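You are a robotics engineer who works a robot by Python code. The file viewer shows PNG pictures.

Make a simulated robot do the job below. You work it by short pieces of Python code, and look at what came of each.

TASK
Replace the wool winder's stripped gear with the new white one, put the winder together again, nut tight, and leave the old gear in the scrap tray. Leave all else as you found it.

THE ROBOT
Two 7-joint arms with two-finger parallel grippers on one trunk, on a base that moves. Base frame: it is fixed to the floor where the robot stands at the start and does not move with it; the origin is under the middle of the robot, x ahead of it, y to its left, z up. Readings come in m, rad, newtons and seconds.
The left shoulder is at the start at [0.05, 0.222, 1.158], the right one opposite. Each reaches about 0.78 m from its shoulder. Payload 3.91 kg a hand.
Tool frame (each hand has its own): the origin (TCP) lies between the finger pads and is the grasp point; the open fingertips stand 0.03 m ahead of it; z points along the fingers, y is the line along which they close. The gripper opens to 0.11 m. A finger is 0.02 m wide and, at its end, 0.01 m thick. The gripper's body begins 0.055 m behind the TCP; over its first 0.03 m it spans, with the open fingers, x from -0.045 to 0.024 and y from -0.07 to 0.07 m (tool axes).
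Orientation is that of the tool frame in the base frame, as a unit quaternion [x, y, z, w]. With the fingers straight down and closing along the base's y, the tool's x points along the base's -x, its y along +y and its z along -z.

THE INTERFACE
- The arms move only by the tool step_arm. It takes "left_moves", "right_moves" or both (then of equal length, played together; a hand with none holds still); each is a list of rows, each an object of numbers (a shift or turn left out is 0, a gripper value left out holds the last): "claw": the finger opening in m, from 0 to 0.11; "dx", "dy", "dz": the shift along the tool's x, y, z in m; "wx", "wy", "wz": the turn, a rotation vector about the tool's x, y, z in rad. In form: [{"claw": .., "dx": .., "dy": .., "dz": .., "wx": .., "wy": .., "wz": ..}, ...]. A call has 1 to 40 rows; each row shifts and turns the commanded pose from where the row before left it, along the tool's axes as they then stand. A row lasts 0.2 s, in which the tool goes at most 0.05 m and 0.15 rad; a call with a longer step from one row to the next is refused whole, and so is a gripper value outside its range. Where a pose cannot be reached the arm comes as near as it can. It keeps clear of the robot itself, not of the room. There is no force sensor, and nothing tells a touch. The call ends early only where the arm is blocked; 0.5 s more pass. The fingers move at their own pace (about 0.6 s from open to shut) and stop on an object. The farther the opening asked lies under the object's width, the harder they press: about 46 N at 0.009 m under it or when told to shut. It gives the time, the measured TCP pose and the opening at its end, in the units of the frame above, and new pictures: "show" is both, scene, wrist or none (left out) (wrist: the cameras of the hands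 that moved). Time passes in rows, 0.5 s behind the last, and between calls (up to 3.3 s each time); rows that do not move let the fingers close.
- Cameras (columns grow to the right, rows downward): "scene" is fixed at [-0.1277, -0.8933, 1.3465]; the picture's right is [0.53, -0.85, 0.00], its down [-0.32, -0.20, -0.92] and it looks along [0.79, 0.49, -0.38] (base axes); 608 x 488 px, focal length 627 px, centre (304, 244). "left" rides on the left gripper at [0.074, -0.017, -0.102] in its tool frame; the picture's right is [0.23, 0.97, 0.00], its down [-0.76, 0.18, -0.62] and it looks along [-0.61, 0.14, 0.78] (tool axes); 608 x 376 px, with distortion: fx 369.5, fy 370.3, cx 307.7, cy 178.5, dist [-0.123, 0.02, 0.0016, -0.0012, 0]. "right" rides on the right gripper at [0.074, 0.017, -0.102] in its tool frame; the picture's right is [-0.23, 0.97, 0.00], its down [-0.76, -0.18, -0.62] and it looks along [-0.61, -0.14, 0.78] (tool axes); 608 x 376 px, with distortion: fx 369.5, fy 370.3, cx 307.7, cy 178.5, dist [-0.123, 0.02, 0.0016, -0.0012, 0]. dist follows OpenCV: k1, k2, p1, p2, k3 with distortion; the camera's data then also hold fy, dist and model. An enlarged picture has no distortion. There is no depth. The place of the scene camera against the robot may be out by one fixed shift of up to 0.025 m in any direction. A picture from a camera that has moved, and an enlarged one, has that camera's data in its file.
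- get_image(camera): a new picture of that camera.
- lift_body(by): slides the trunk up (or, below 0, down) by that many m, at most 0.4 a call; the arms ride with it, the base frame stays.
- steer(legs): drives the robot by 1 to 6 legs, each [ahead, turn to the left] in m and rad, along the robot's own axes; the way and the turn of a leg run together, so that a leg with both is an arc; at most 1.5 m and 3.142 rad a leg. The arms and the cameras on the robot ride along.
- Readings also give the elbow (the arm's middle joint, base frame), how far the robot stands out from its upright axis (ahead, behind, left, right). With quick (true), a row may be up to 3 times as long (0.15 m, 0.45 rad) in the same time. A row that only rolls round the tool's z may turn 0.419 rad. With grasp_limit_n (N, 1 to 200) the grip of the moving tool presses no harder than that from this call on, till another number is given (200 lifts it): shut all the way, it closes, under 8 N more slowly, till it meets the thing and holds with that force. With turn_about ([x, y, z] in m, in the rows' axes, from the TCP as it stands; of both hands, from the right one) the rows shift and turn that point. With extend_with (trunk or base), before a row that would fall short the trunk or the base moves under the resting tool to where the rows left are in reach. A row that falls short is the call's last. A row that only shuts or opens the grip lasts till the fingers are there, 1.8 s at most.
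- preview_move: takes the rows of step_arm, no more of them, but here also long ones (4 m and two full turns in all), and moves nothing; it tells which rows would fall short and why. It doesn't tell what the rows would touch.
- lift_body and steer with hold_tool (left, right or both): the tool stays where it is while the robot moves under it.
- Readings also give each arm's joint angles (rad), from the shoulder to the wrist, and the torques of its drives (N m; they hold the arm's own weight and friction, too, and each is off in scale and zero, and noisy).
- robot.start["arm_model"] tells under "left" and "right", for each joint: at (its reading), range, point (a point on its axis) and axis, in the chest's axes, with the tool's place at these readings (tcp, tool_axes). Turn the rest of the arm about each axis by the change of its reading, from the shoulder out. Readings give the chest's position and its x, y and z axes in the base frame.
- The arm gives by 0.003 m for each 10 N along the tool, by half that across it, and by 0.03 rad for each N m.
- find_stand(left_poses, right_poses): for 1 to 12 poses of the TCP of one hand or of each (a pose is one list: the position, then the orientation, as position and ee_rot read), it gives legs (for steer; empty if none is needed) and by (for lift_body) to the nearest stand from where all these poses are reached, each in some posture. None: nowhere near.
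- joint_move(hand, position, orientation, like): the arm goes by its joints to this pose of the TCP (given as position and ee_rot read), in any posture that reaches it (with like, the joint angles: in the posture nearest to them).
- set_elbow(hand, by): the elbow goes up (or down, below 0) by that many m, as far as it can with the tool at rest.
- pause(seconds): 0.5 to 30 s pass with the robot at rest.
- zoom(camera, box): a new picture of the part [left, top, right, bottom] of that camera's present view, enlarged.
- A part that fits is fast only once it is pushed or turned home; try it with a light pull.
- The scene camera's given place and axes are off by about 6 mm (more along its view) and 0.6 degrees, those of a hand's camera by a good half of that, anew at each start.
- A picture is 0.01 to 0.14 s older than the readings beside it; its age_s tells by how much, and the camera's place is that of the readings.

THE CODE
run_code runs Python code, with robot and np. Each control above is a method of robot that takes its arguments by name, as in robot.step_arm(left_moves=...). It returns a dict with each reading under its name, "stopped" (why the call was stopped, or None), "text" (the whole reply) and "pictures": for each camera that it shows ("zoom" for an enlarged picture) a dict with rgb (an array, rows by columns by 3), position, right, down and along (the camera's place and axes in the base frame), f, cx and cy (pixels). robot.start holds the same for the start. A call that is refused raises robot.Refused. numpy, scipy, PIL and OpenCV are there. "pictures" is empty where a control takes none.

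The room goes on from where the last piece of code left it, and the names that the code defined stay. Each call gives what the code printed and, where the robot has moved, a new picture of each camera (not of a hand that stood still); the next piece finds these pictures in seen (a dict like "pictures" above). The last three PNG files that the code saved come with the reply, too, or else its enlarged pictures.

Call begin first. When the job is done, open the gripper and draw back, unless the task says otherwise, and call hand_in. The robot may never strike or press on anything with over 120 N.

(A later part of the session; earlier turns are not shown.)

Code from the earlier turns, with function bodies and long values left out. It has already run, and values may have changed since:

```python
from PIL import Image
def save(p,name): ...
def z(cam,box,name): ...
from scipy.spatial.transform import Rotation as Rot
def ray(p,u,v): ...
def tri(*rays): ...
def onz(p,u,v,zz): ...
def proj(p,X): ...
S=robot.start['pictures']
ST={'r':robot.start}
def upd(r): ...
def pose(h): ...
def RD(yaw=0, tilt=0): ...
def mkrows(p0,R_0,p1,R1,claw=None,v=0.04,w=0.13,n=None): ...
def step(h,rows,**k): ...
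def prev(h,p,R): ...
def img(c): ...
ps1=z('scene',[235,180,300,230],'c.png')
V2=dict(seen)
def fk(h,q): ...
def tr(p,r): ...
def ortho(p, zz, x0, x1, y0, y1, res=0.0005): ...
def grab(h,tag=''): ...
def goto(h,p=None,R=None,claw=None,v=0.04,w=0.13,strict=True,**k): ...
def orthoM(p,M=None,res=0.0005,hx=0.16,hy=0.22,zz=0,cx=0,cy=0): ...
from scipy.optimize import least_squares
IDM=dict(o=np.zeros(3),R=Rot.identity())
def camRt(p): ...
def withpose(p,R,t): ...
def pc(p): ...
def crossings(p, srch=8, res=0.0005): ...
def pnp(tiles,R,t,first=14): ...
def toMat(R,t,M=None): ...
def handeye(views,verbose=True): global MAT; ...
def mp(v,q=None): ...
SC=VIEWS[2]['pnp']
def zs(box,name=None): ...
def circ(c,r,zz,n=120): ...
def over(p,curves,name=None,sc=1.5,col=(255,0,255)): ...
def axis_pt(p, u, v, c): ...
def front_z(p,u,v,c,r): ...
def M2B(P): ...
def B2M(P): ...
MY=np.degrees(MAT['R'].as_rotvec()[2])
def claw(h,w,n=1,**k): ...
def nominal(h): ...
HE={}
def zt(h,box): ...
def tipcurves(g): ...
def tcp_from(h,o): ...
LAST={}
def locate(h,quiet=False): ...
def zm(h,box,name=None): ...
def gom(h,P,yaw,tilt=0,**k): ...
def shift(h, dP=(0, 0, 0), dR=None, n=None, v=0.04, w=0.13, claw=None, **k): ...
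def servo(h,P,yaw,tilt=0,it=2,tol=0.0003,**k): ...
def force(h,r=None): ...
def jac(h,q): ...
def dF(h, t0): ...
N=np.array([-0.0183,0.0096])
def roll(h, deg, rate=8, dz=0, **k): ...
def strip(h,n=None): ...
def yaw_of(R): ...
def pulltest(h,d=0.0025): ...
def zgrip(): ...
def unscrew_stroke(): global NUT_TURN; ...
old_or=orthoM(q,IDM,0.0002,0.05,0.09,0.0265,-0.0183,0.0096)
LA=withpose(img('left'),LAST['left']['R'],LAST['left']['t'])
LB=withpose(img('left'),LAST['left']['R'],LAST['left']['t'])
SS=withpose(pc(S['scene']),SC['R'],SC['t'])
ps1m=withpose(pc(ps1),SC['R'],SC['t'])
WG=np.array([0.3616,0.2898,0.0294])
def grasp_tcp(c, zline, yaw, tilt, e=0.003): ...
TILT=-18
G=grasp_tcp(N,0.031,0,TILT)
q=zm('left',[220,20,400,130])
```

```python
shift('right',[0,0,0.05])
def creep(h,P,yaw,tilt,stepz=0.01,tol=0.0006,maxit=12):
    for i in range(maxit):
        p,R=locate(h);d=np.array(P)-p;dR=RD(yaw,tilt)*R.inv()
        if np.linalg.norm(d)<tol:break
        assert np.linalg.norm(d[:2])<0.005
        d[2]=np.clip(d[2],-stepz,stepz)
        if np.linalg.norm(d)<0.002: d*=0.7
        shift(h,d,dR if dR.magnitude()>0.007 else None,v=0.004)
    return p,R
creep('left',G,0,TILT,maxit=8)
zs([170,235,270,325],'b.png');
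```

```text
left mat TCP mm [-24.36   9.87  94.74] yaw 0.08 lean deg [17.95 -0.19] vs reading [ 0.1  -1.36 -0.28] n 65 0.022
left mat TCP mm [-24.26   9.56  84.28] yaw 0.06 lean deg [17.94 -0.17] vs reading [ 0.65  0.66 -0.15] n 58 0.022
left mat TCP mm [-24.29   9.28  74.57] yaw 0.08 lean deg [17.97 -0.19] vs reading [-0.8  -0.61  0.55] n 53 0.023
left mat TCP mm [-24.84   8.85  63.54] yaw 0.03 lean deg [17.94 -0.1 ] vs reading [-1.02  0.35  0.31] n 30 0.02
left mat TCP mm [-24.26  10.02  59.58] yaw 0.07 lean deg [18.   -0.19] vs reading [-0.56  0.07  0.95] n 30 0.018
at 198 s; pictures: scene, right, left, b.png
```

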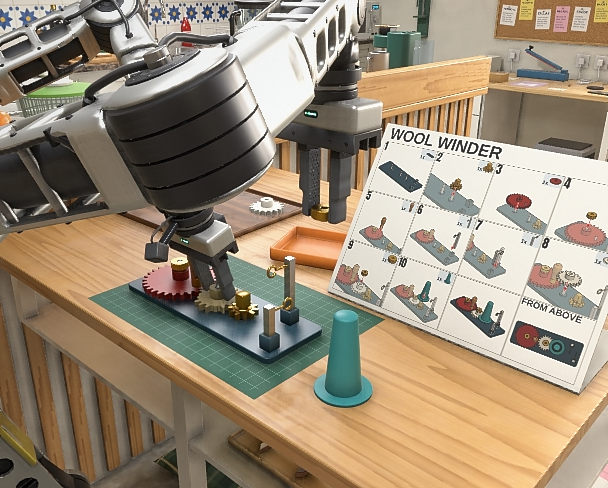

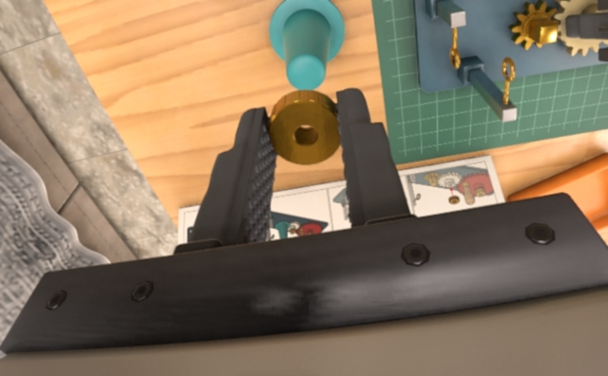

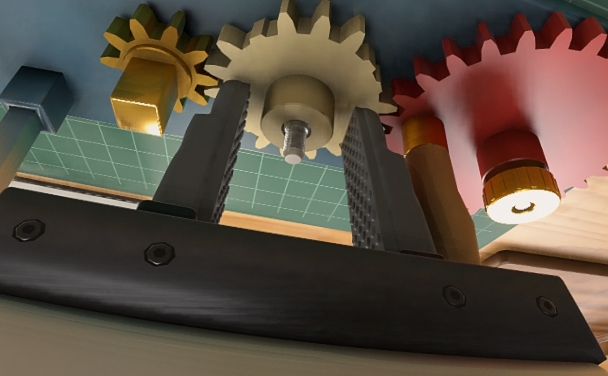

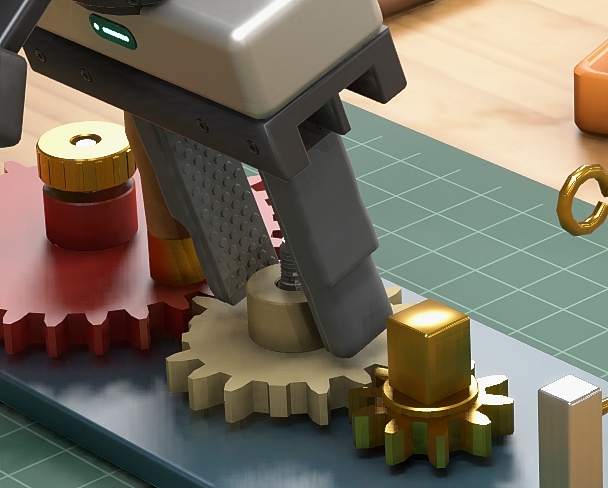

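```python
claw('left',0.0);OG=locate('left');t0=force('left')
old_seat=zm('left',[200,0,400,180],'a.png');old_seat_t=zt('left',[200,0,400,180])
for dz in (0.004,0.010,0.018,0.027,0.036,0.045):
    p,R=locate('left',True);d=OG[0]+[0,0,dz]-p;d[:2]*=0.7
    shift('left',d,v=0.003);print(dF('left',t0),ST['r']['left_finger_gap']);locate('left')
zs([170,225,270,325],'b.png');
```

```text
left gap 0.0268
left mat TCP mm [-24.13   9.95  59.43] yaw 0.05 lean deg [17.98 -0.2 ] vs reading [-0.45  0.09  0.91] n 28 0.018
[-1.2  1.6  3.4] 0.0268
left mat TCP mm [-23.97  10.19  63.84] yaw 0.06 lean deg [17.96 -0.17] vs reading [0.18 0.52 0.51] n 29 0.018
[-0.1  0.7  1.7] 0.0268
left mat TCP mm [-23.72   9.93  70.02] yaw 0.05 lean deg [17.99 -0.23] vs reading [ 0.04 -0.32  0.89] n 33 0.019
[-2.1  2.9  2.2] 0.0268
left mat TCP mm [-24.45  10.29  77.  ] yaw 0.08 lean deg [18.03 -0.3 ] vs reading [-0.29  0.02  0.87] n 43 0.02
[0.  0.  1.7] 0.0268
left mat TCP mm [-23.47   9.88  86.59] yaw 0.04 lean deg [17.95 -0.19] vs reading [ 0.07 -0.31  0.67] n 49 0.02
[-0.2  1.1  2.3] 0.0268
left mat TCP mm [-24.4   10.38  95.57] yaw 0.06 lean deg [17.94 -0.2 ] vs reading [0.38 0.63 0.04] n 39 0.019
[-0.2  0.8  2.4] 0.0268
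left mat TCP mm [-24.02   9.48 103.76] yaw 0.07 lean deg [17.96 -0.18] vs reading [-0.25  0.15  0.43] n 48 0.022
at 204 s; pictures: scene, left, a.png, b.png
```

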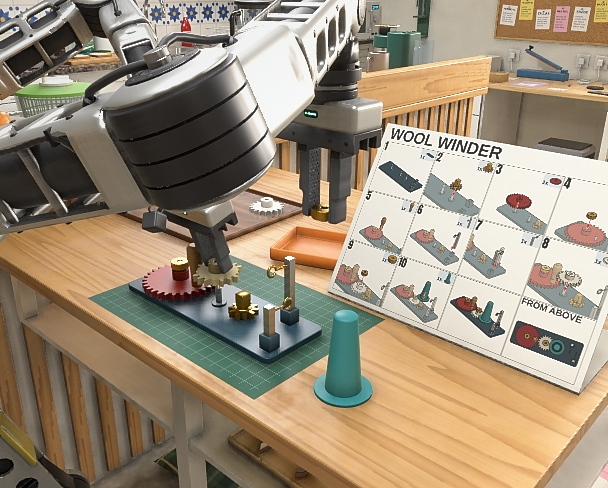

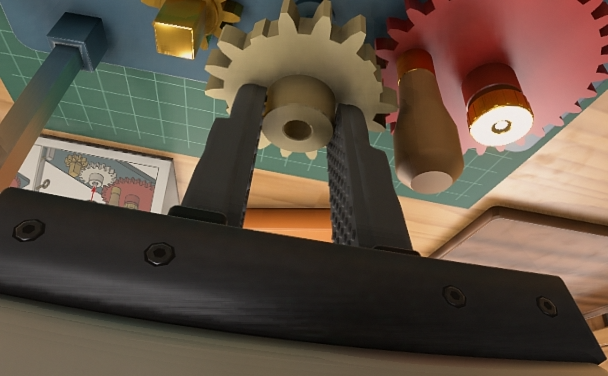

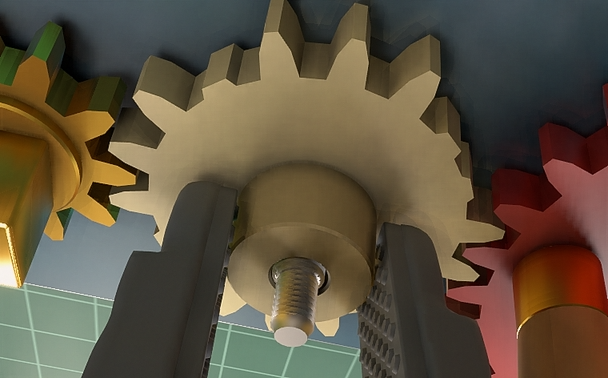

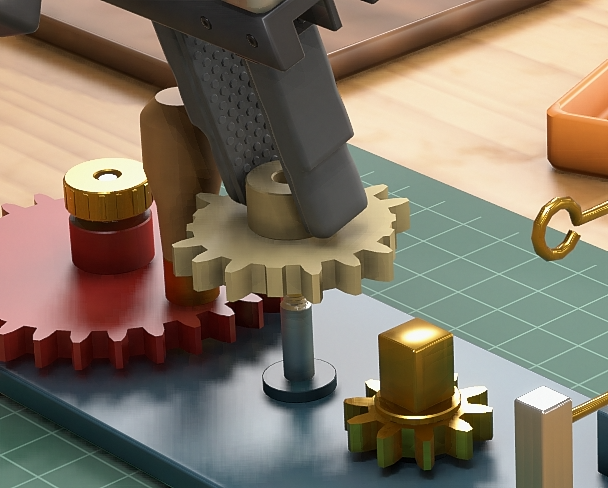

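```python
shift('left',[0.0,-0.012,0.004],v=0.004)
shift('left',[0.0,0,0.07],v=0.015)
gom('left',[0.12,0.06,0.18],-20,TILT,v=0.03)
gom('left',[0.21,0.07,0.14],-25,TILT,v=0.03)
locate('left');LC=withpose(img('left'),LAST['left']['R'],LAST['left']['t'])
Image.fromarray(np.hstack([orthoM(p,IDM,0.0006,0.12,0.14,0.022,0.26,0.045) for p in (LA,LC,SS)])).save('a.png')
```

```text
left at [ 0.7008 -0.2971  1.0318] err [ 0.1771 -2.1868  1.1265] rot err [ 0.03 -0.15  0.18] gap 0.0268 q [2.101, 0.398, -2.096, 1.676, -1.398, 1.112, -1.983]
left at [ 0.7898 -0.3006  0.9901] err [-1.0715  1.7421 -0.5735] rot err [-0.05  0.1   0.04] gap 0.0268 q [1.902, 0.396, -2.086, 1.335, -1.393, 1.054, -2.368]
no grid; reading only
left mat TCP mm [208.61  71.5  139.43] yaw -24.93 lean deg [15.97 -7.54] vs reading [ 0. -0.  0.] n 0 0
at 209 s; pictures: scene, left, a.png
```

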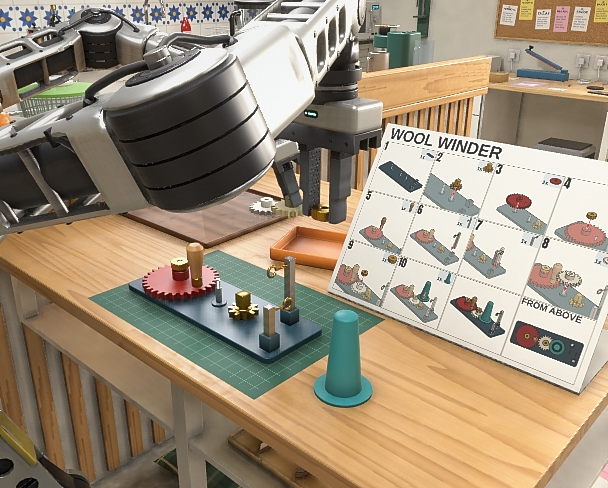

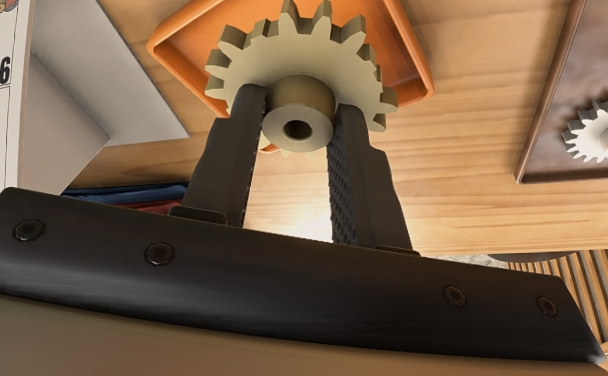

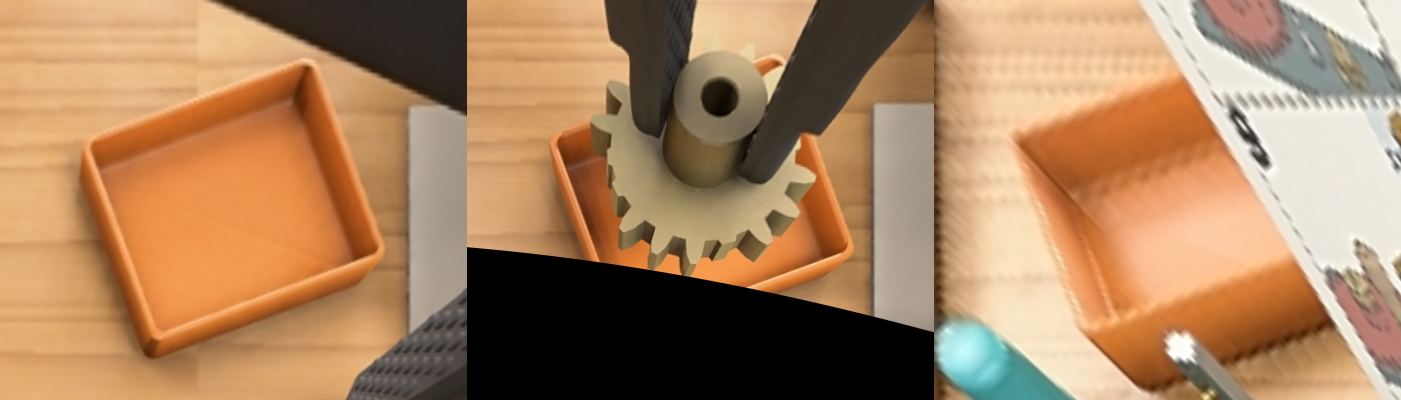

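```python
TG=grasp_tcp([0.259,0.047],0.0,-25,TILT)
gom('left',[TG[0],TG[1],0.11],-25,TILT,v=0.02)
gom('left',[TG[0],TG[1],0.056],-25,TILT,v=0.012)
shift('left',[0,0,-0.0015]);t0=force('left')
for i in range(9):
    r=shift('left',[0,0,-0.0015]);f=dF('left',t0)
    print((B2M(pose('left')[0])*1000).round(1),f)
    if f[2]<-3:break
zs([255,190,355,280],'b.png');
```

```text
left at [ 0.8287 -0.3316  0.9584] err [-0.9182 -0.8901 -2.2735] rot err [-0.2   0.13 -0.46] gap 0.0268 q [1.749, 0.251, -2.042, 0.977, -1.351, 1.056, -2.566]
left at [ 0.8308 -0.329   0.9084] err [1.1818 1.7099 1.7265] rot err [ 0.04 -0.29  0.2 ] gap 0.0268 q [1.682, 0.223, -2.122, 0.953, -1.349, 0.951, -2.545]
[253.1  50.9  54.5] [-0.6  0.5  0.4]
[252.7  50.3  53. ] [-0.2  0.1  0.2]
[254.4  50.6  50.7] [-0.6  0.7  0.6]
[254.   49.7  50.5] [-0.7  0.7  0.8]
[254.8  50.3  49.3] [-0.   0.2 -0.1]
[252.5  50.7  47. ] [ 0.4  0.7 -2. ]
[252.5  50.7  46.9] [-2.7  0.4 -3.5]
at 216 s; pictures: scene, left, b.png
```

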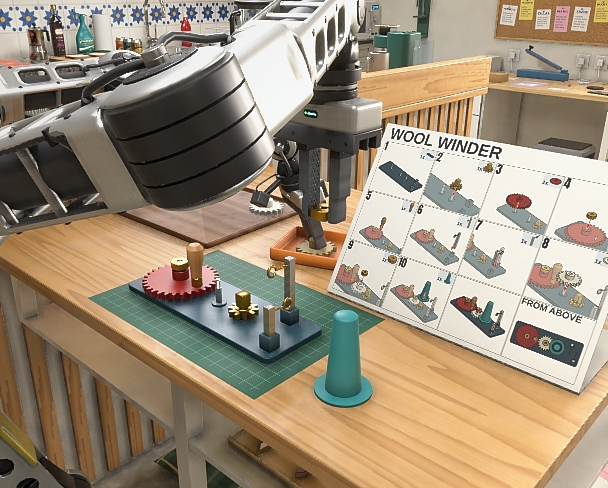

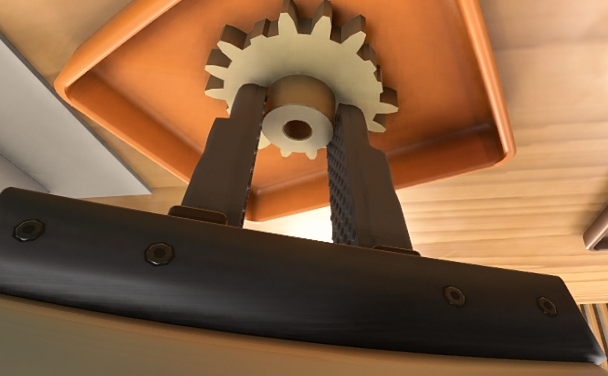

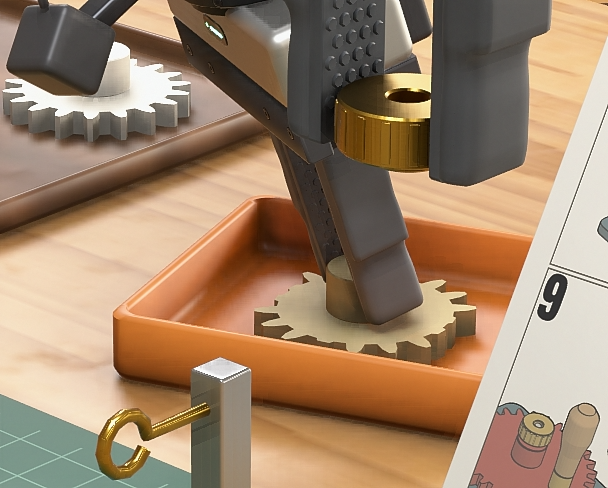

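```python
claw('left',0.044)
shift('left',[-0.01,0.005,0.08],v=0.015)
GW=grasp_tcp(WG,WG[2]-0.011,-3,TILT);print(GW)
gom('left',[0.30,0.22,0.13],-5,TILT,v=0.03)
gom('left',GW+[0,0,0.045],-3,TILT,v=0.02)
locate('left')
q=zm('left',[200,0,420,136]);over(q,[circ(WG,.014,WG[2]),circ(WG,.04,WG[2]-0.0155)],'a.png')
sq=zs([240,175,300,225]);over(sq,[circ(WG,.014,WG[2]),circ(WG,.04,WG[2]-0.0155)],'b.png');
```

```text
left gap 0.0437
[0.3555 0.2901 0.0469]
left at [ 0.9078 -0.1728  0.9807] err [-0.1437 -0.4352  0.0265] rot err [-0.13  0.01 -0.04] gap 0.0437 q [1.857, 0.579, -2.152, 1.087, -1.354, 1.075, -2.452]
left at [ 0.9764 -0.1143  0.9416] err [ 0.5498 -0.1222 -0.9812] rot err [ 0.17  0.12 -0.13] gap 0.0437 q [1.648, 0.52, -2.063, 0.611, -1.258, 1.079, -2.81]
no grid; reading only
left mat TCP mm [356.06 290.11  90.93] yaw -3.17 lean deg [17.54 -0.83] vs reading [0. 0. 0.] n 0 0
at 221 s; pictures: scene, left, a.png, b.png
```

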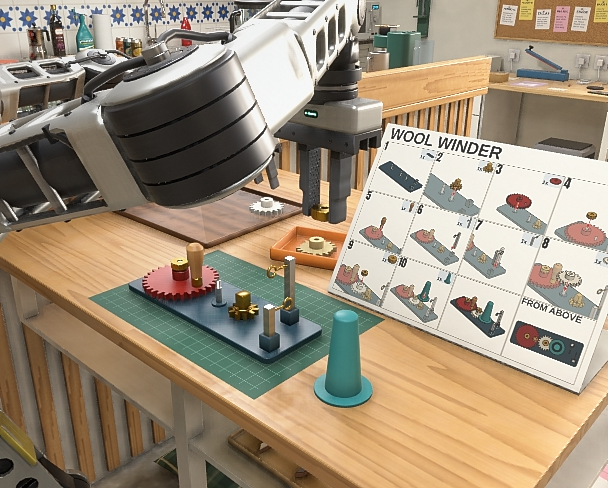

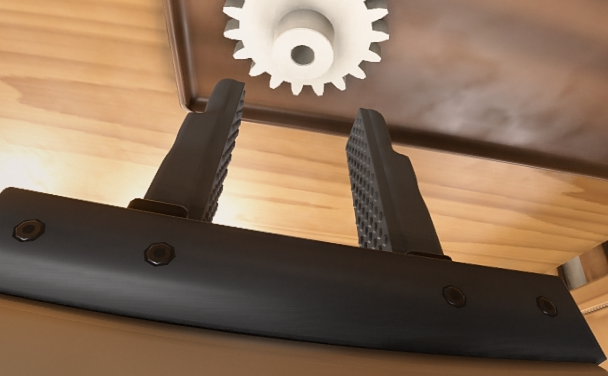

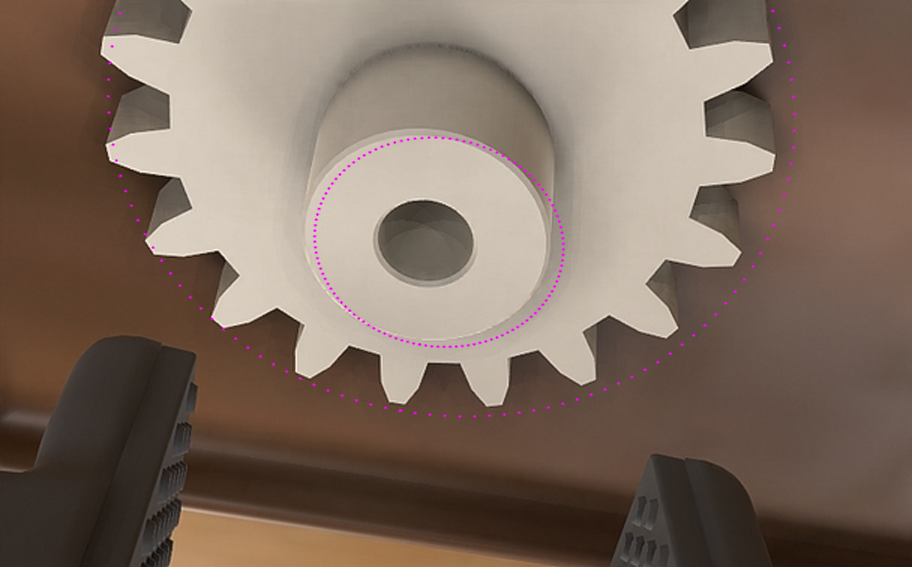

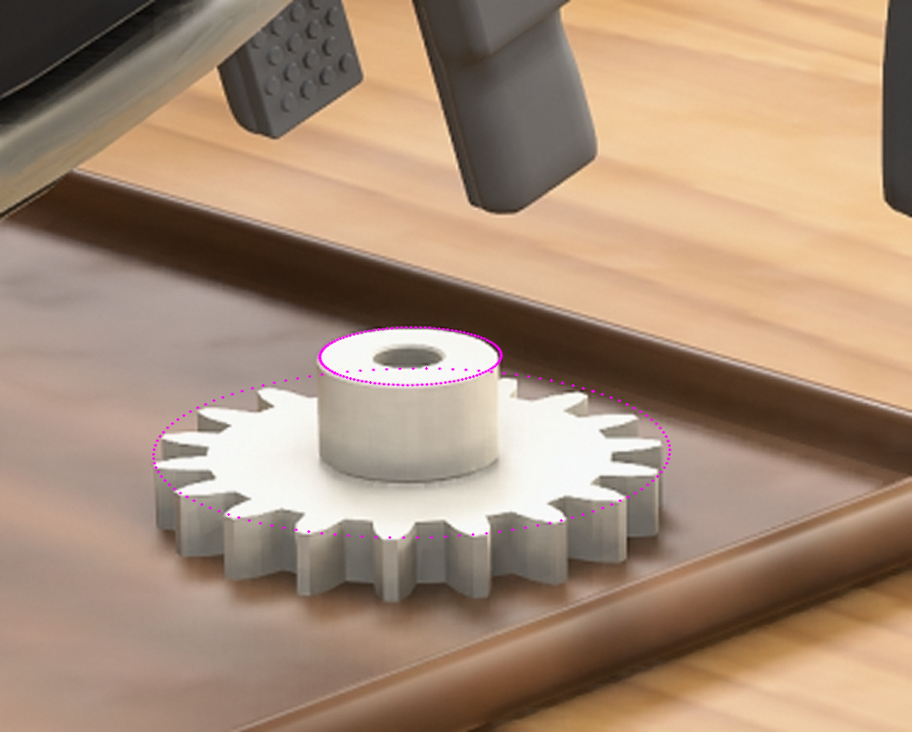

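```python
for uv in [(110,148),(112,200),(272,32),(357,40),(436,76),(503,232),(478,279)]:
    X=onz(old_seat,*uv,0.0265);d=X[:2]-N;print((np.linalg.norm(d)*1000).round(2),np.degrees(np.arctan2(d[1],d[0])).round(2))
tips=(np.array([(102,47),(108,154),(150,247),(219,323),(303,374),(398,402),(495,404),(589,381),(672,332),(738,258),(774,165),(772,52)])+0.5)/1.5-0.5
def fitgear(q,tips,c0,z0,rt=0.0395,bore=None,free_tilt=False,ph0=None):
    X=np.array([onz(q,*uv,z0) for uv in tips]);a=np.arctan2(X[:,1]-c0[1],X[:,0]-c0[0])
    ph=np.angle(np.exp(18j*a).sum())/18;k=np.round((a-ph)/(np.pi/9))
    def res(x):
        R=Rot.from_rotvec([x[4],x[5],0]) if free_tilt else Rot.identity()
        P=R.apply(np.stack([rt*np.cos(x[3]+k*np.pi/9),rt*np.sin(x[3]+k*np.pi/9),0*k],1))+x[:3]
        e=(proj(q,P)-tips).ravel()
        if bore is not None: e=np.r_[e,(proj(q,x[:3]+R.apply([0,0,.0155]))[0]-bore)]
        return e
    o=least_squares(res,[c0[0],c0[1],z0,ph]+([0,0] if free_tilt else []),x_scale=0.001)
    print('centre mm',(o.x[:3]*1000).round(2),'phase',np.degrees(o.x[3]).round(2),'tilt',np.degrees(o.x[4:]).round(2),'rms',np.sqrt(np.mean(o.fun**2)).round(2),o.fun[-2:].round(1))
    return o.x
fitgear(q,tips,WG,WG[2]-.0155,bore=np.array([425,243])/1.5,free_tilt=True)
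xw=fitgear(q,tips,WG,WG[2]-.0155,bore=np.array([425,243])/1.5)
```

```text
38.76 -100.12
38.46 -80.42
39.53 -160.75
39.55 -180.0
39.45 159.48
39.16 101.71
39.67 80.64
centre mm [361.1  288.3   13.69] phase 1.48 tilt [-0.05  0.47] rms 0.41 [ 0.4 -0.3]
centre mm [361.22 288.32  13.44] phase 1.46 tilt [] rms 0.57 [ 0.5 -1.3]
at 221 s; pictures: none, as the robot has not moved
```

```python
GW=grasp_tcp([0.36115,0.2883],0.0136+0.0045,1.5,TILT)
p,R=locate('left')
shift('left',GW+[0,0,0.018]-p,RD(1.5,TILT)*R.inv(),v=0.008,w=0.03)
p,R=locate('left');print(GW,ST['r']['left_joint angles'])
def tipsxyz(c,zz,ph,rt=0.0395):
    a=np.radians(ph+20*np.arange(18));return np.stack([c[0]+rt*np.cos(a),c[1]+rt*np.sin(a),np.full(18,zz)],1)
q=zm('left',[190,0,410,150]);over(q,[circ([0.36115,0.2883],.014,0.0291),tipsxyz([0.36115,0.2883],0.0136,1.5)],'a.png');
```

```text
no grid; reading only
left mat TCP mm [356.06 290.11  90.93] yaw -3.17 lean deg [17.54 -0.83] vs reading [0. 0. 0.] n 0 0
no grid; reading only
left mat TCP mm [355.17 287.38  66.13] yaw 1.58 lean deg [17.68  0.83] vs reading [ 0.  0. -0.] n 0 0
[0.355  0.2881 0.0466] [1.604, 0.499, -2.079, 0.597, -1.278, 1.04, -2.705]
at 222 s; pictures: scene, left, a.png
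```

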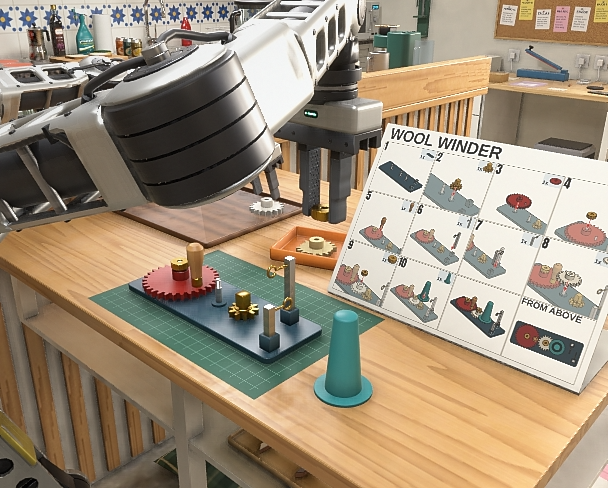

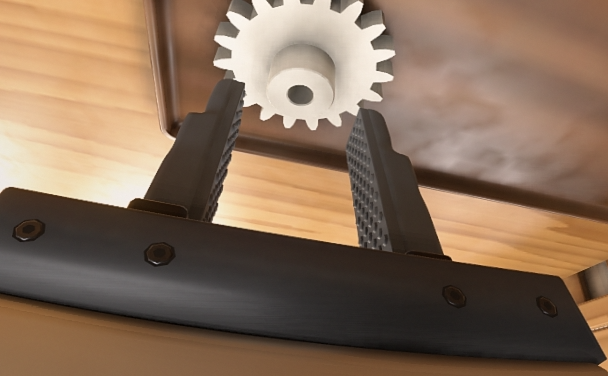

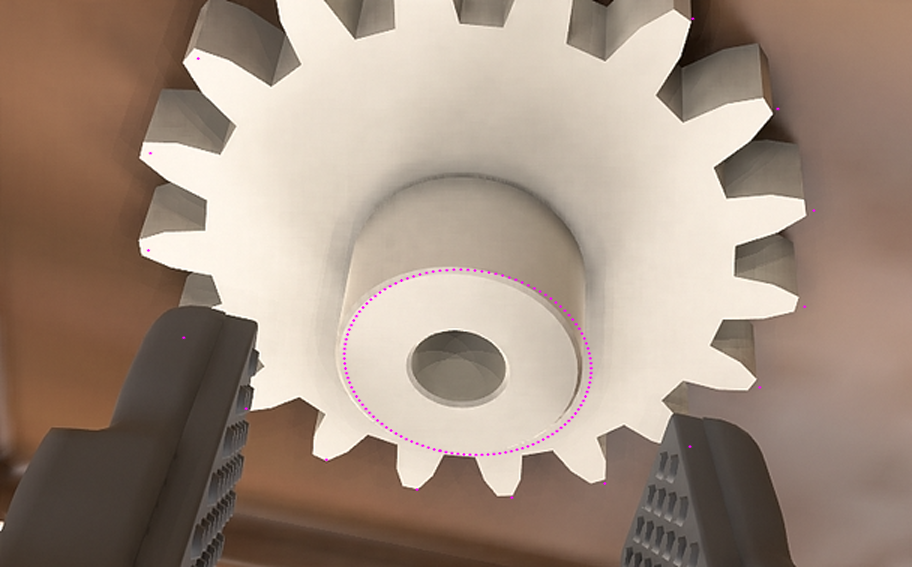

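```python
tips=(np.array([(189,57),(142,151),(140,249),(318,458),(410,488),(506,495),(597,482),(753,384),(798,303),(805,208),(768,106),(683,15)])+0.5)/1.5-0.5
xw=fitgear(q,tips,WG,0.0136,bore=np.array([458,368])/1.5)
GW=grasp_tcp(xw[:2],xw[2]+0.0047,1.5,TILT)
shift('left',GW-p,v=0.005)
p,R=locate('left');print(GW)
t=zt('left',[200,0,400,180]);save(t,'a.png');zs([240,175,300,225],'b.png');
```

```text
centre mm [361.21 287.35  13.56] phase 1.59 tilt [] rms 0.5 [ 0.3 -0.8]
no grid; reading only
left mat TCP mm [353.47 288.27  47.03] yaw 1.6 lean deg [17.69  0.71] vs reading [0. 0. 0.] n 0 0
[0.3551 0.2872 0.0468]
at 223 s; pictures: scene, left, a.png, b.png
```

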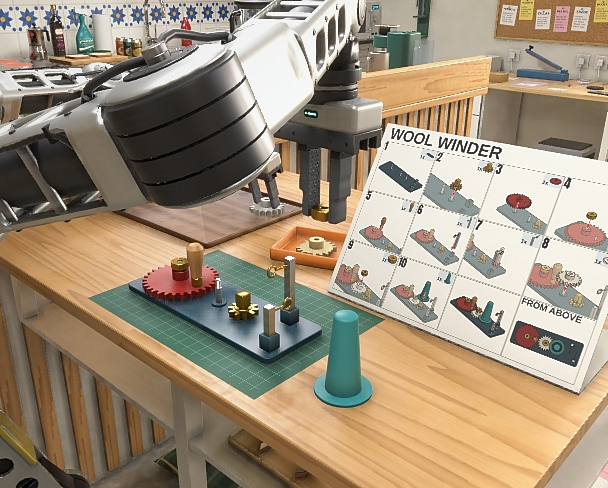

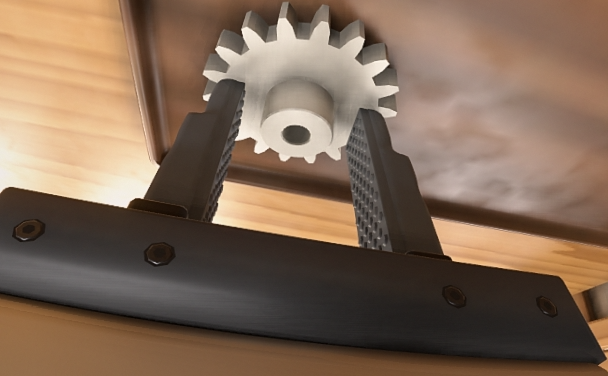

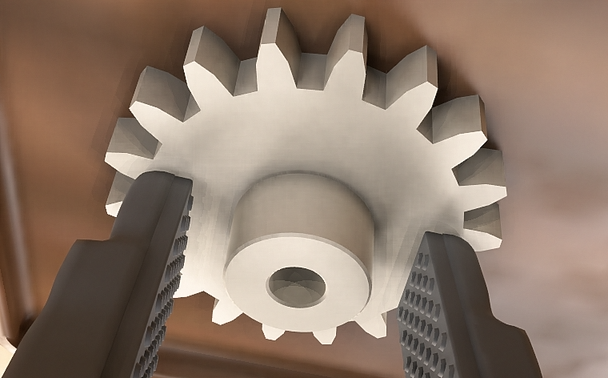

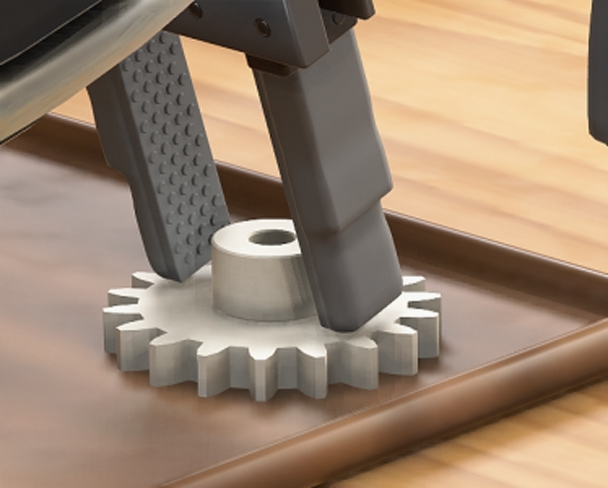

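```python
shift('left',[0.0012,-0.0005,0])
claw('left',0.0)
shift('left',[0,0,0.015],v=0.004)
shift('left',[-0.02,-0.01,0.06],v=0.015)
print(ST['r']['left_finger_gap'])
gom('left',[0.10,0.07,0.17],0,TILT,v=0.03)
gom('left',[-0.024,-0.004,0.17],0,TILT,v=0.03)
locate('left')
wt=zt('left',[200,0,400,180]);over(wt,[],'a.png',2);
```

```text
left gap 0.0267
0.0267
left at [ 0.6829 -0.2817  1.0165] err [-0.0094 -0.4335 -4.1735] rot err [ 0.24 -0.29 -0.18] gap 0.0267 q [2.066, 0.386, -2.061, 1.745, -1.482, 1.23, -1.545]
left at [ 0.5476 -0.3307  1.0224] err [ 0.5715 -0.5624  1.7265] rot err [-0.14  0.22  0.33] gap 0.0267 q [2.115, 0.098, -1.936, 1.848, -1.403, 1.278, -1.161]
left mat TCP mm [-23.67  -2.94 171.08] yaw 0.49 lean deg [17.69 -0.06] vs reading [-0.34  1.51 -0.64] n 58 0.027
at 231 s; pictures: scene, left, a.png
```

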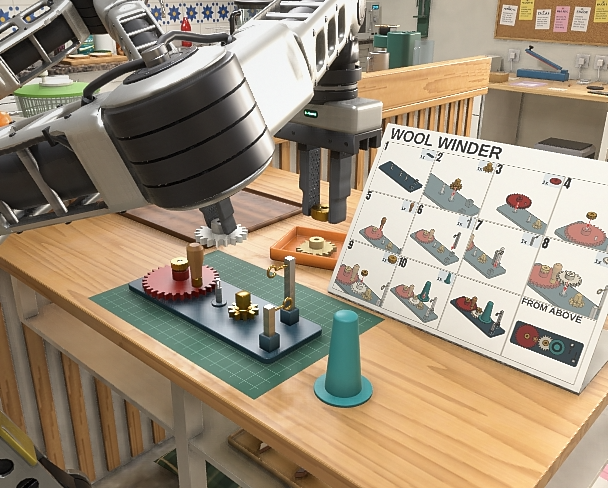

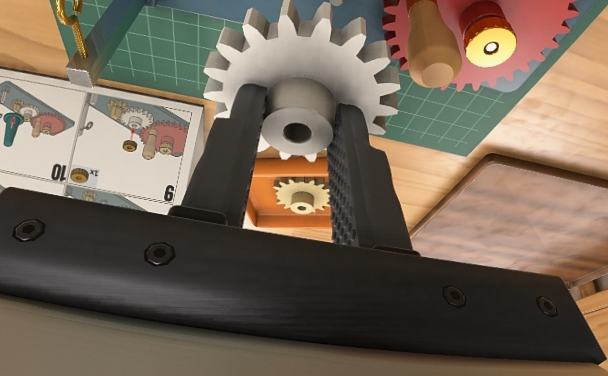

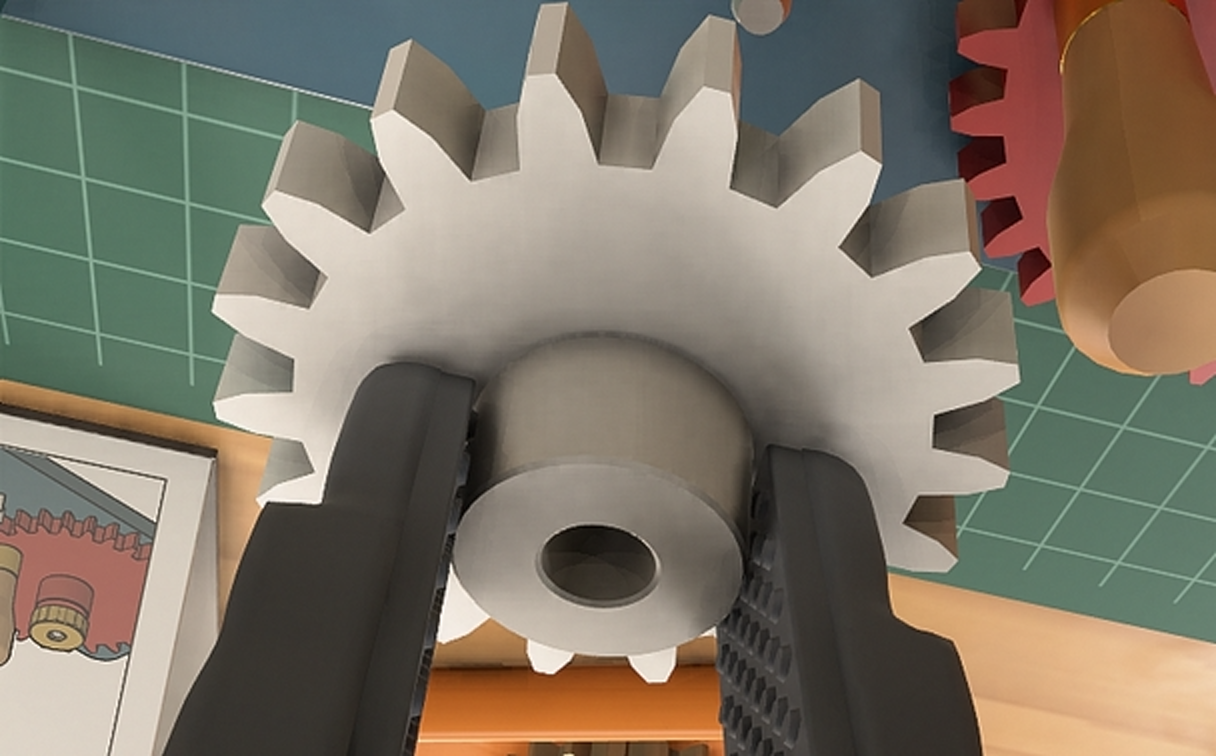

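```python
tipsW=(np.array([(217,411),(215,303),(268,198),(383,114),(541,74),(717,90),(872,157),(977,260),(1018,374),(1007,481),(951,568),(657,681),(544,672)])+0.5)/2-0.5
Rg=RD(0,TILT)
vq=withpose(wt,Rg*HE['left'][0],G+Rg.apply(HE['left'][1]))
fitgear(vq,tipsW,N,0.0265,bore=(np.array([598,565])+.5)/2-.5,free_tilt=True)
xg=fitgear(vq,tipsW,N,0.0265,bore=(np.array([598,565])+.5)/2-.5)
tipsO=np.array([(110,148),(112,200),(135,93),(272,32),(357,40),(436,76),(503,232),(478,279)])
fitgear(old_seat,tipsO[[0,1,3,4,5,6,7]],N,0.0265,free_tilt=True)
gom('left',[-0.075,-0.004,0.17],0,TILT+12,v=0.02,w=0.05)
gom('left',[-0.11,0.0,0.17],0,TILT+12,v=0.02,w=0.05)
locate('left')
Image.fromarray(orthoM(withpose(img('left'),LAST['left']['R'],LAST['left']['t']),IDM,0.0002,0.05,0.09,0.0265,-0.0183,0.0096)).save('a.png')
sq=zs([170,255,270,330]);Image.fromarray(orthoM(sq,IDM,0.0002,0.05,0.09,0.0265,-0.0183,0.0096)).save('b.png')
Image.fromarray(old_or).save('c.png')
```

```text
centre mm [-18.17   9.66  26.95] phase -0.17 tilt [-0.06 -0.08] rms 0.46 [ 0.1 -1. ]
centre mm [-18.2    9.66  26.96] phase -0.14 tilt [] rms 0.47 [ 0. -1.]
centre mm [-17.46  10.16  25.17] phase 0.24 tilt [-0.09 -0.12] rms 1.13 [-0.8 -1.4]
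left at [ 0.4966 -0.3185  1.0225] err [-0.3734  1.8661  1.8265] rot err [-0.24 -0.2  -0.11] gap 0.0267 q [2.075, 0.113, -1.854, 1.881, -1.241, 1.272, -1.171]
left at [ 0.4634 -0.3102  1.02  ] err [ 0.0118 -0.4656 -0.6735] rot err [-0.01 -0.1   0.01] gap 0.0267 q [2.091, 0.07, -1.826, 1.95, -1.234, 1.258, -1.059]
left mat TCP mm [-110.94    0.44  169.09] yaw 0.05 lean deg [5.99 0.16] vs reading [-1.04  0.9  -0.24] n 74 0.031
at 233 s; pictures: scene, left, a.png, b.png, c.png
```

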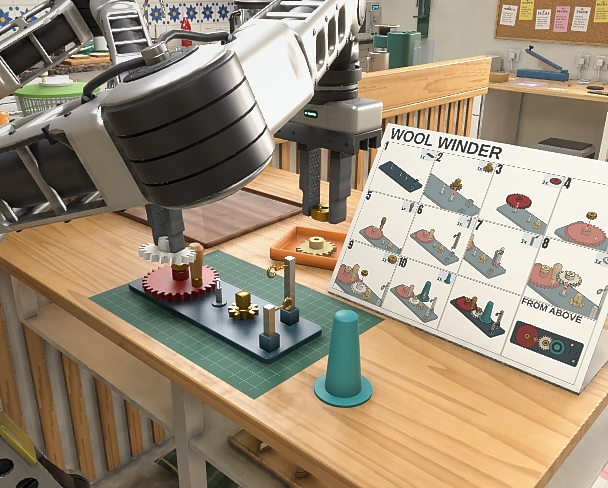

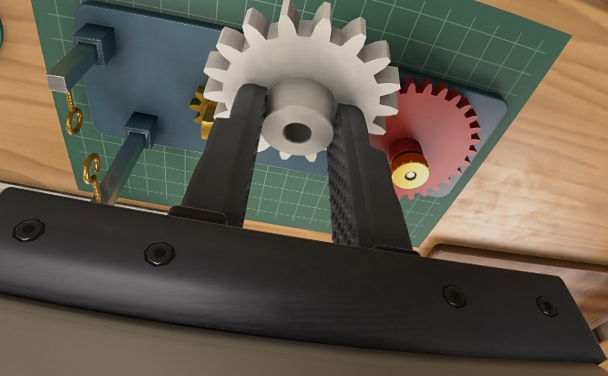

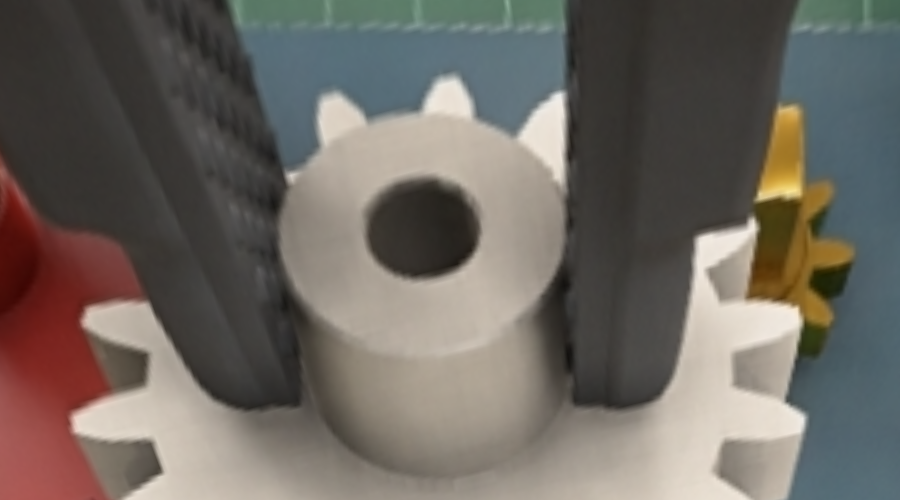

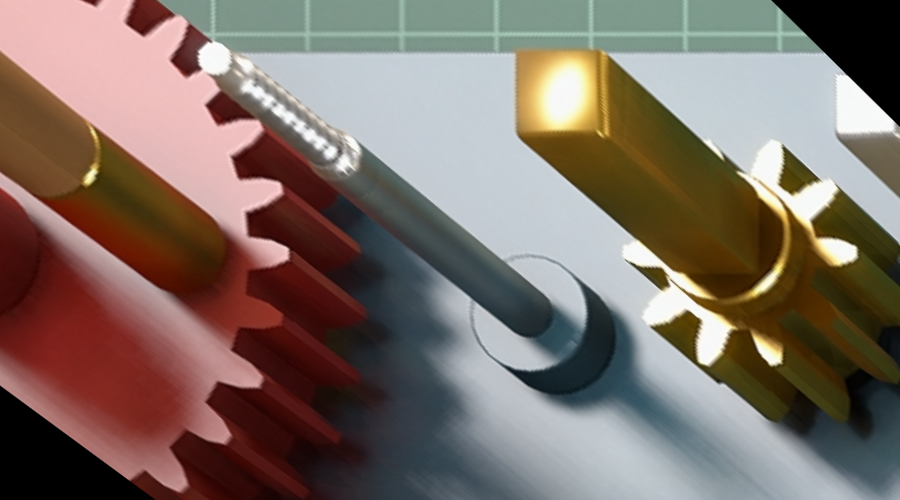

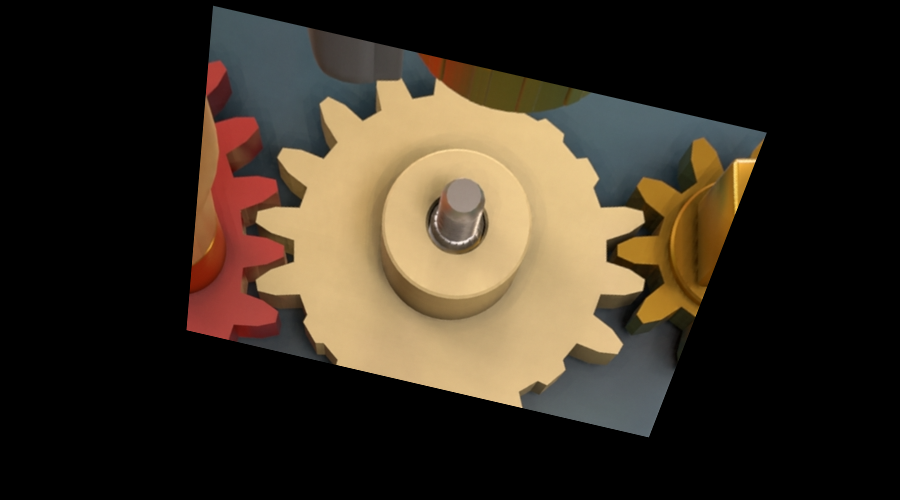

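```python
GN=G+[-0.0001,-0.00005,-0.00045]
gom('left',GN+[0,-0.014,0.11],0,TILT,v=0.02,w=0.05)
gom('left',GN+[0,-0.014,0.052],0,TILT,v=0.008)
creep('left',GN+[0,-0.012,0.047],0,TILT,maxit=2)
p,R=locate('left',True);shift('left',GN+[0,-0.001,0.045]-p,v=0.003)
creep('left',GN+[0,0,0.043],0,TILT,tol=0.0004,maxit=5);locate('left')
zs([170,235,270,325],'b.png');
```

```text
left at [ 0.5449 -0.3313  1.0191] err [-1.5434 -0.8182 -0.6312] rot err [ 0.22 -0.17  0.04] gap 0.0267 q [2.115, 0.082, -1.946, 1.845, -1.405, 1.271, -1.159]
left at [ 0.5469 -0.3302  0.9613] err [ 0.4566  0.2818 -0.4312] rot err [0.03 0.3  0.  ] gap 0.0267 q [2.011, 0.049, -2.039, 1.854, -1.534, 1.182, -1.079]
left mat TCP mm [-23.16  -3.68 110.69] yaw 0.11 lean deg [17.5  -0.08] vs reading [0.96 0.4  0.06] n 56 0.024
left mat TCP mm [-25.19  -2.61 106.37] yaw 0.21 lean deg [17.47 -0.08] vs reading [-0.48 -0.55 -0.25] n 51 0.023
left mat TCP mm [-24.05   8.55 103.82] yaw 0.14 lean deg [17.48 -0.1 ] vs reading [-0.39 -0.7   0.49] n 45 0.022
left mat TCP mm [-24.83   9.43 102.  ] yaw 0.12 lean deg [17.5 -0.1] vs reading [-0.48  0.31  0.68] n 44 0.022
left mat TCP mm [-24.83   9.42 102.  ] yaw 0.12 lean deg [17.5 -0.1] vs reading [-0.48  0.31  0.68] n 44 0.022
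at 240 s; pictures: scene, left, b.png
```

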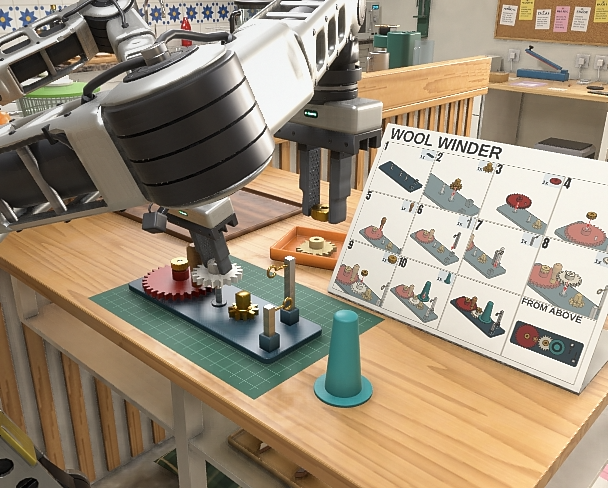

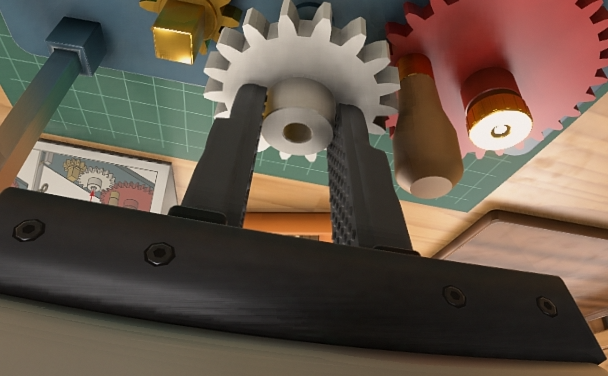

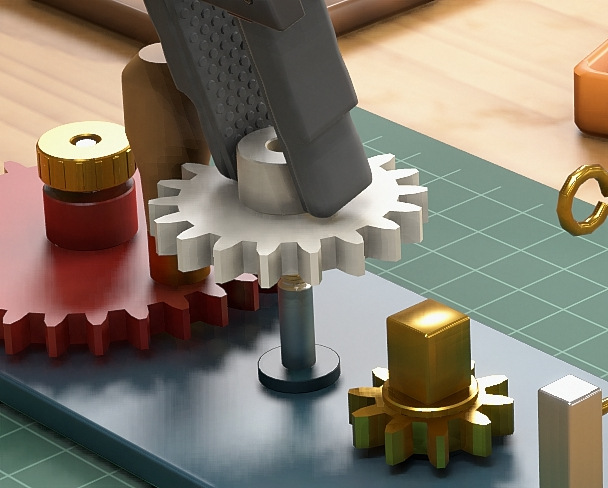

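```python
PG=Rg.inv().apply(np.array([-0.0182,0.00966,0.01696])-G)
def insert(h,Pt,target,yaw,tilt,zstop,stepz=0.003,fmax=6,t0=None,gain=0.6,maxit=20):
    t0=force(h) if t0 is None else t0
    for i in range(maxit):
        p,R=locate(h,True);c=p+R.apply(Pt);f=dF(h,t0);dR=RD(yaw,tilt)*R.inv()
        print('pt',(c*1000).round(2),'rot err',np.degrees(dR.as_rotvec()).round(2),'F',f,'n',len(LAST[h]['C']))
        if f[2]<-fmax: print('contact');return False
        if c[2]<zstop+0.0005: return True
        d=np.r_[(np.array(target)-c[:2])*gain,-min(stepz,c[2]-zstop)]
        if dR.magnitude()>0.007:
            dR=Rot.from_rotvec(dR.as_rotvec()*0.7);d=d-(dR.apply(c-p)-(c-p))
        else: dR=None
        shift(h,d,dR,v=0.002)
    return False
t0=force('left')
insert('left',PG,N,0,TILT,0.030,t0=t0)
zs([180,255,260,325],'b.png');zm('left',[170,0,450,175],'a.png');
```

```text
pt [-18.79   9.4   59.43] rot err [ 0.13 -0.22 -0.08] F [0. 0. 0.] n 44
pt [-18.69   9.55  56.49] rot err [ 0.12 -0.27 -0.13] F [ 0.5 -1.7 -1.3] n 41
pt [-17.79   9.99  53.17] rot err [ 0.12 -0.24 -0.11] F [ 0.8 -0.9 -1.1] n 39
pt [-17.54  10.07  50.06] rot err [ 0.14 -0.26 -0.15] F [ 0.2 -1.9 -1.6] n 41
pt [-18.01   9.22  47.51] rot err [ 0.13 -0.24 -0.12] F [ 0.1 -0.9 -0.9] n 45
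pt [-17.84   8.97  43.71] rot err [ 0.14 -0.25 -0.09] F [ 0.2 -0.8 -1. ] n 47
pt [-18.13   9.33  40.86] rot err [ 0.12 -0.27 -0.1 ] F [ 0.1 -1.2 -1.4] n 49
pt [-18.26  10.03  37.7 ] rot err [ 0.16 -0.18 -0.1 ] F [-0.7 -0.3 -1.1] n 40
pt [-18.31   9.89  35.52] rot err [ 0.21  0.04 -0.13] F [-2.9  0.8 -1.2] n 40
pt [-18.34   9.6   32.45] rot err [ 0.05 -0.09 -0.15] F [-2.  -0.7 -1.8] n 41
pt [-18.34   9.69  30.04] rot err [ 0.14  0.03 -0.16] F [-3.2  0.3 -1.3] n 41
at 247 s; pictures: scene, left, b.png, a.png
```

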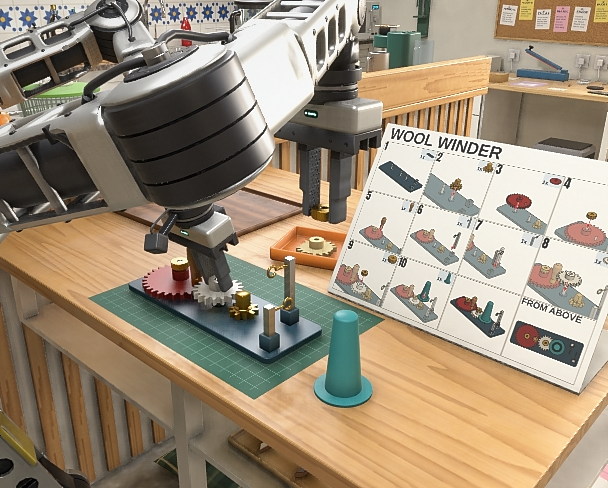

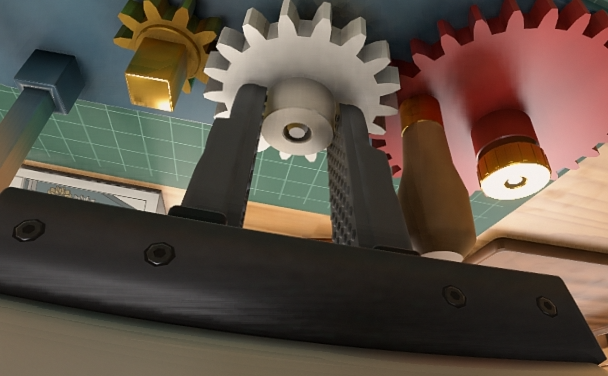

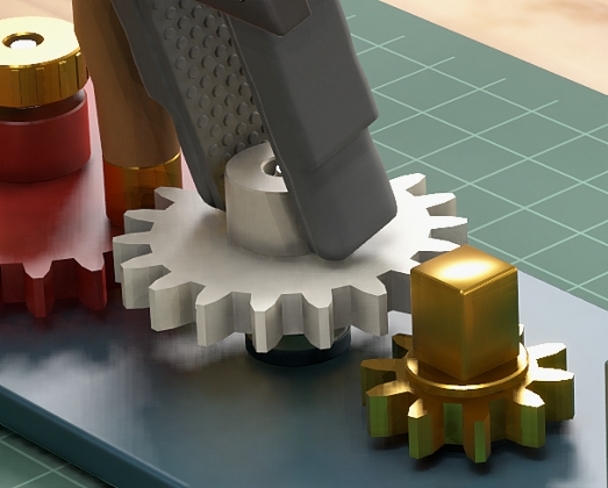

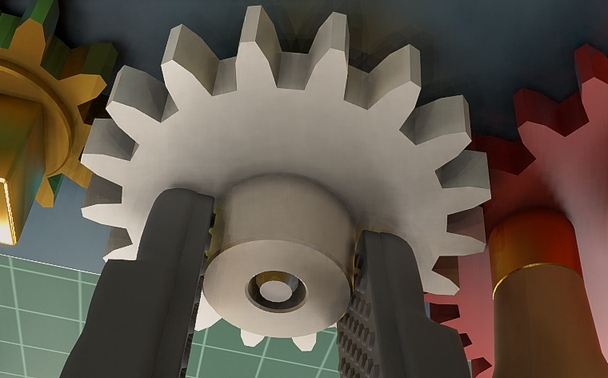

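```python
insert('left',PG,N,0,TILT,0.0145,stepz=0.002,t0=t0,fmax=5,gain=0.4,maxit=11)
zs([180,255,260,325],'b.png');zm('left',[170,0,450,175],'a.png');
```

```text
pt [-18.34   9.69  30.05] rot err [ 0.14  0.03 -0.16] F [-3.2  0.3 -1.3] n 41
pt [-18.38   9.75  27.76] rot err [ 0.17 -0.09 -0.11] F [-3.1  1.8 -0.2] n 34
pt [-18.37   9.78  25.54] rot err [ 0.18 -0.08 -0.11] F [-3.4  2.2 -0.5] n 30
pt [-18.37   9.54  22.96] rot err [ 0.   -0.05 -0.15] F [-3.  -1.4 -1.5] n 29
pt [-18.41   9.69  20.62] rot err [ 0.16 -0.08 -0.05] F [-3.3  1.1 -0.9] n 28
pt [-18.41   9.66  19.31] rot err [ 0.18 -0.03 -0.08] F [-4.5  0.5 -1.3] n 29
pt [-18.4    9.7   17.28] rot err [ 0.15 -0.07 -0.01] F [-3.   0.7 -1.4] n 28
pt [-18.38   9.79  15.55] rot err [ 0.22 -0.1  -0.02] F [-3.8  1.  -2.6] n 25
pt [-18.39   9.78  15.56] rot err [ 0.19 -0.07 -0.03] F [-4.2  2.3 -1.2] n 26
pt [-18.36   9.76  15.51] rot err [ 0.06  0.07 -0.09] F [-4.3 -0.9 -8.6] n 24
contact
at 252 s; pictures: scene, left, b.png, a.png
```

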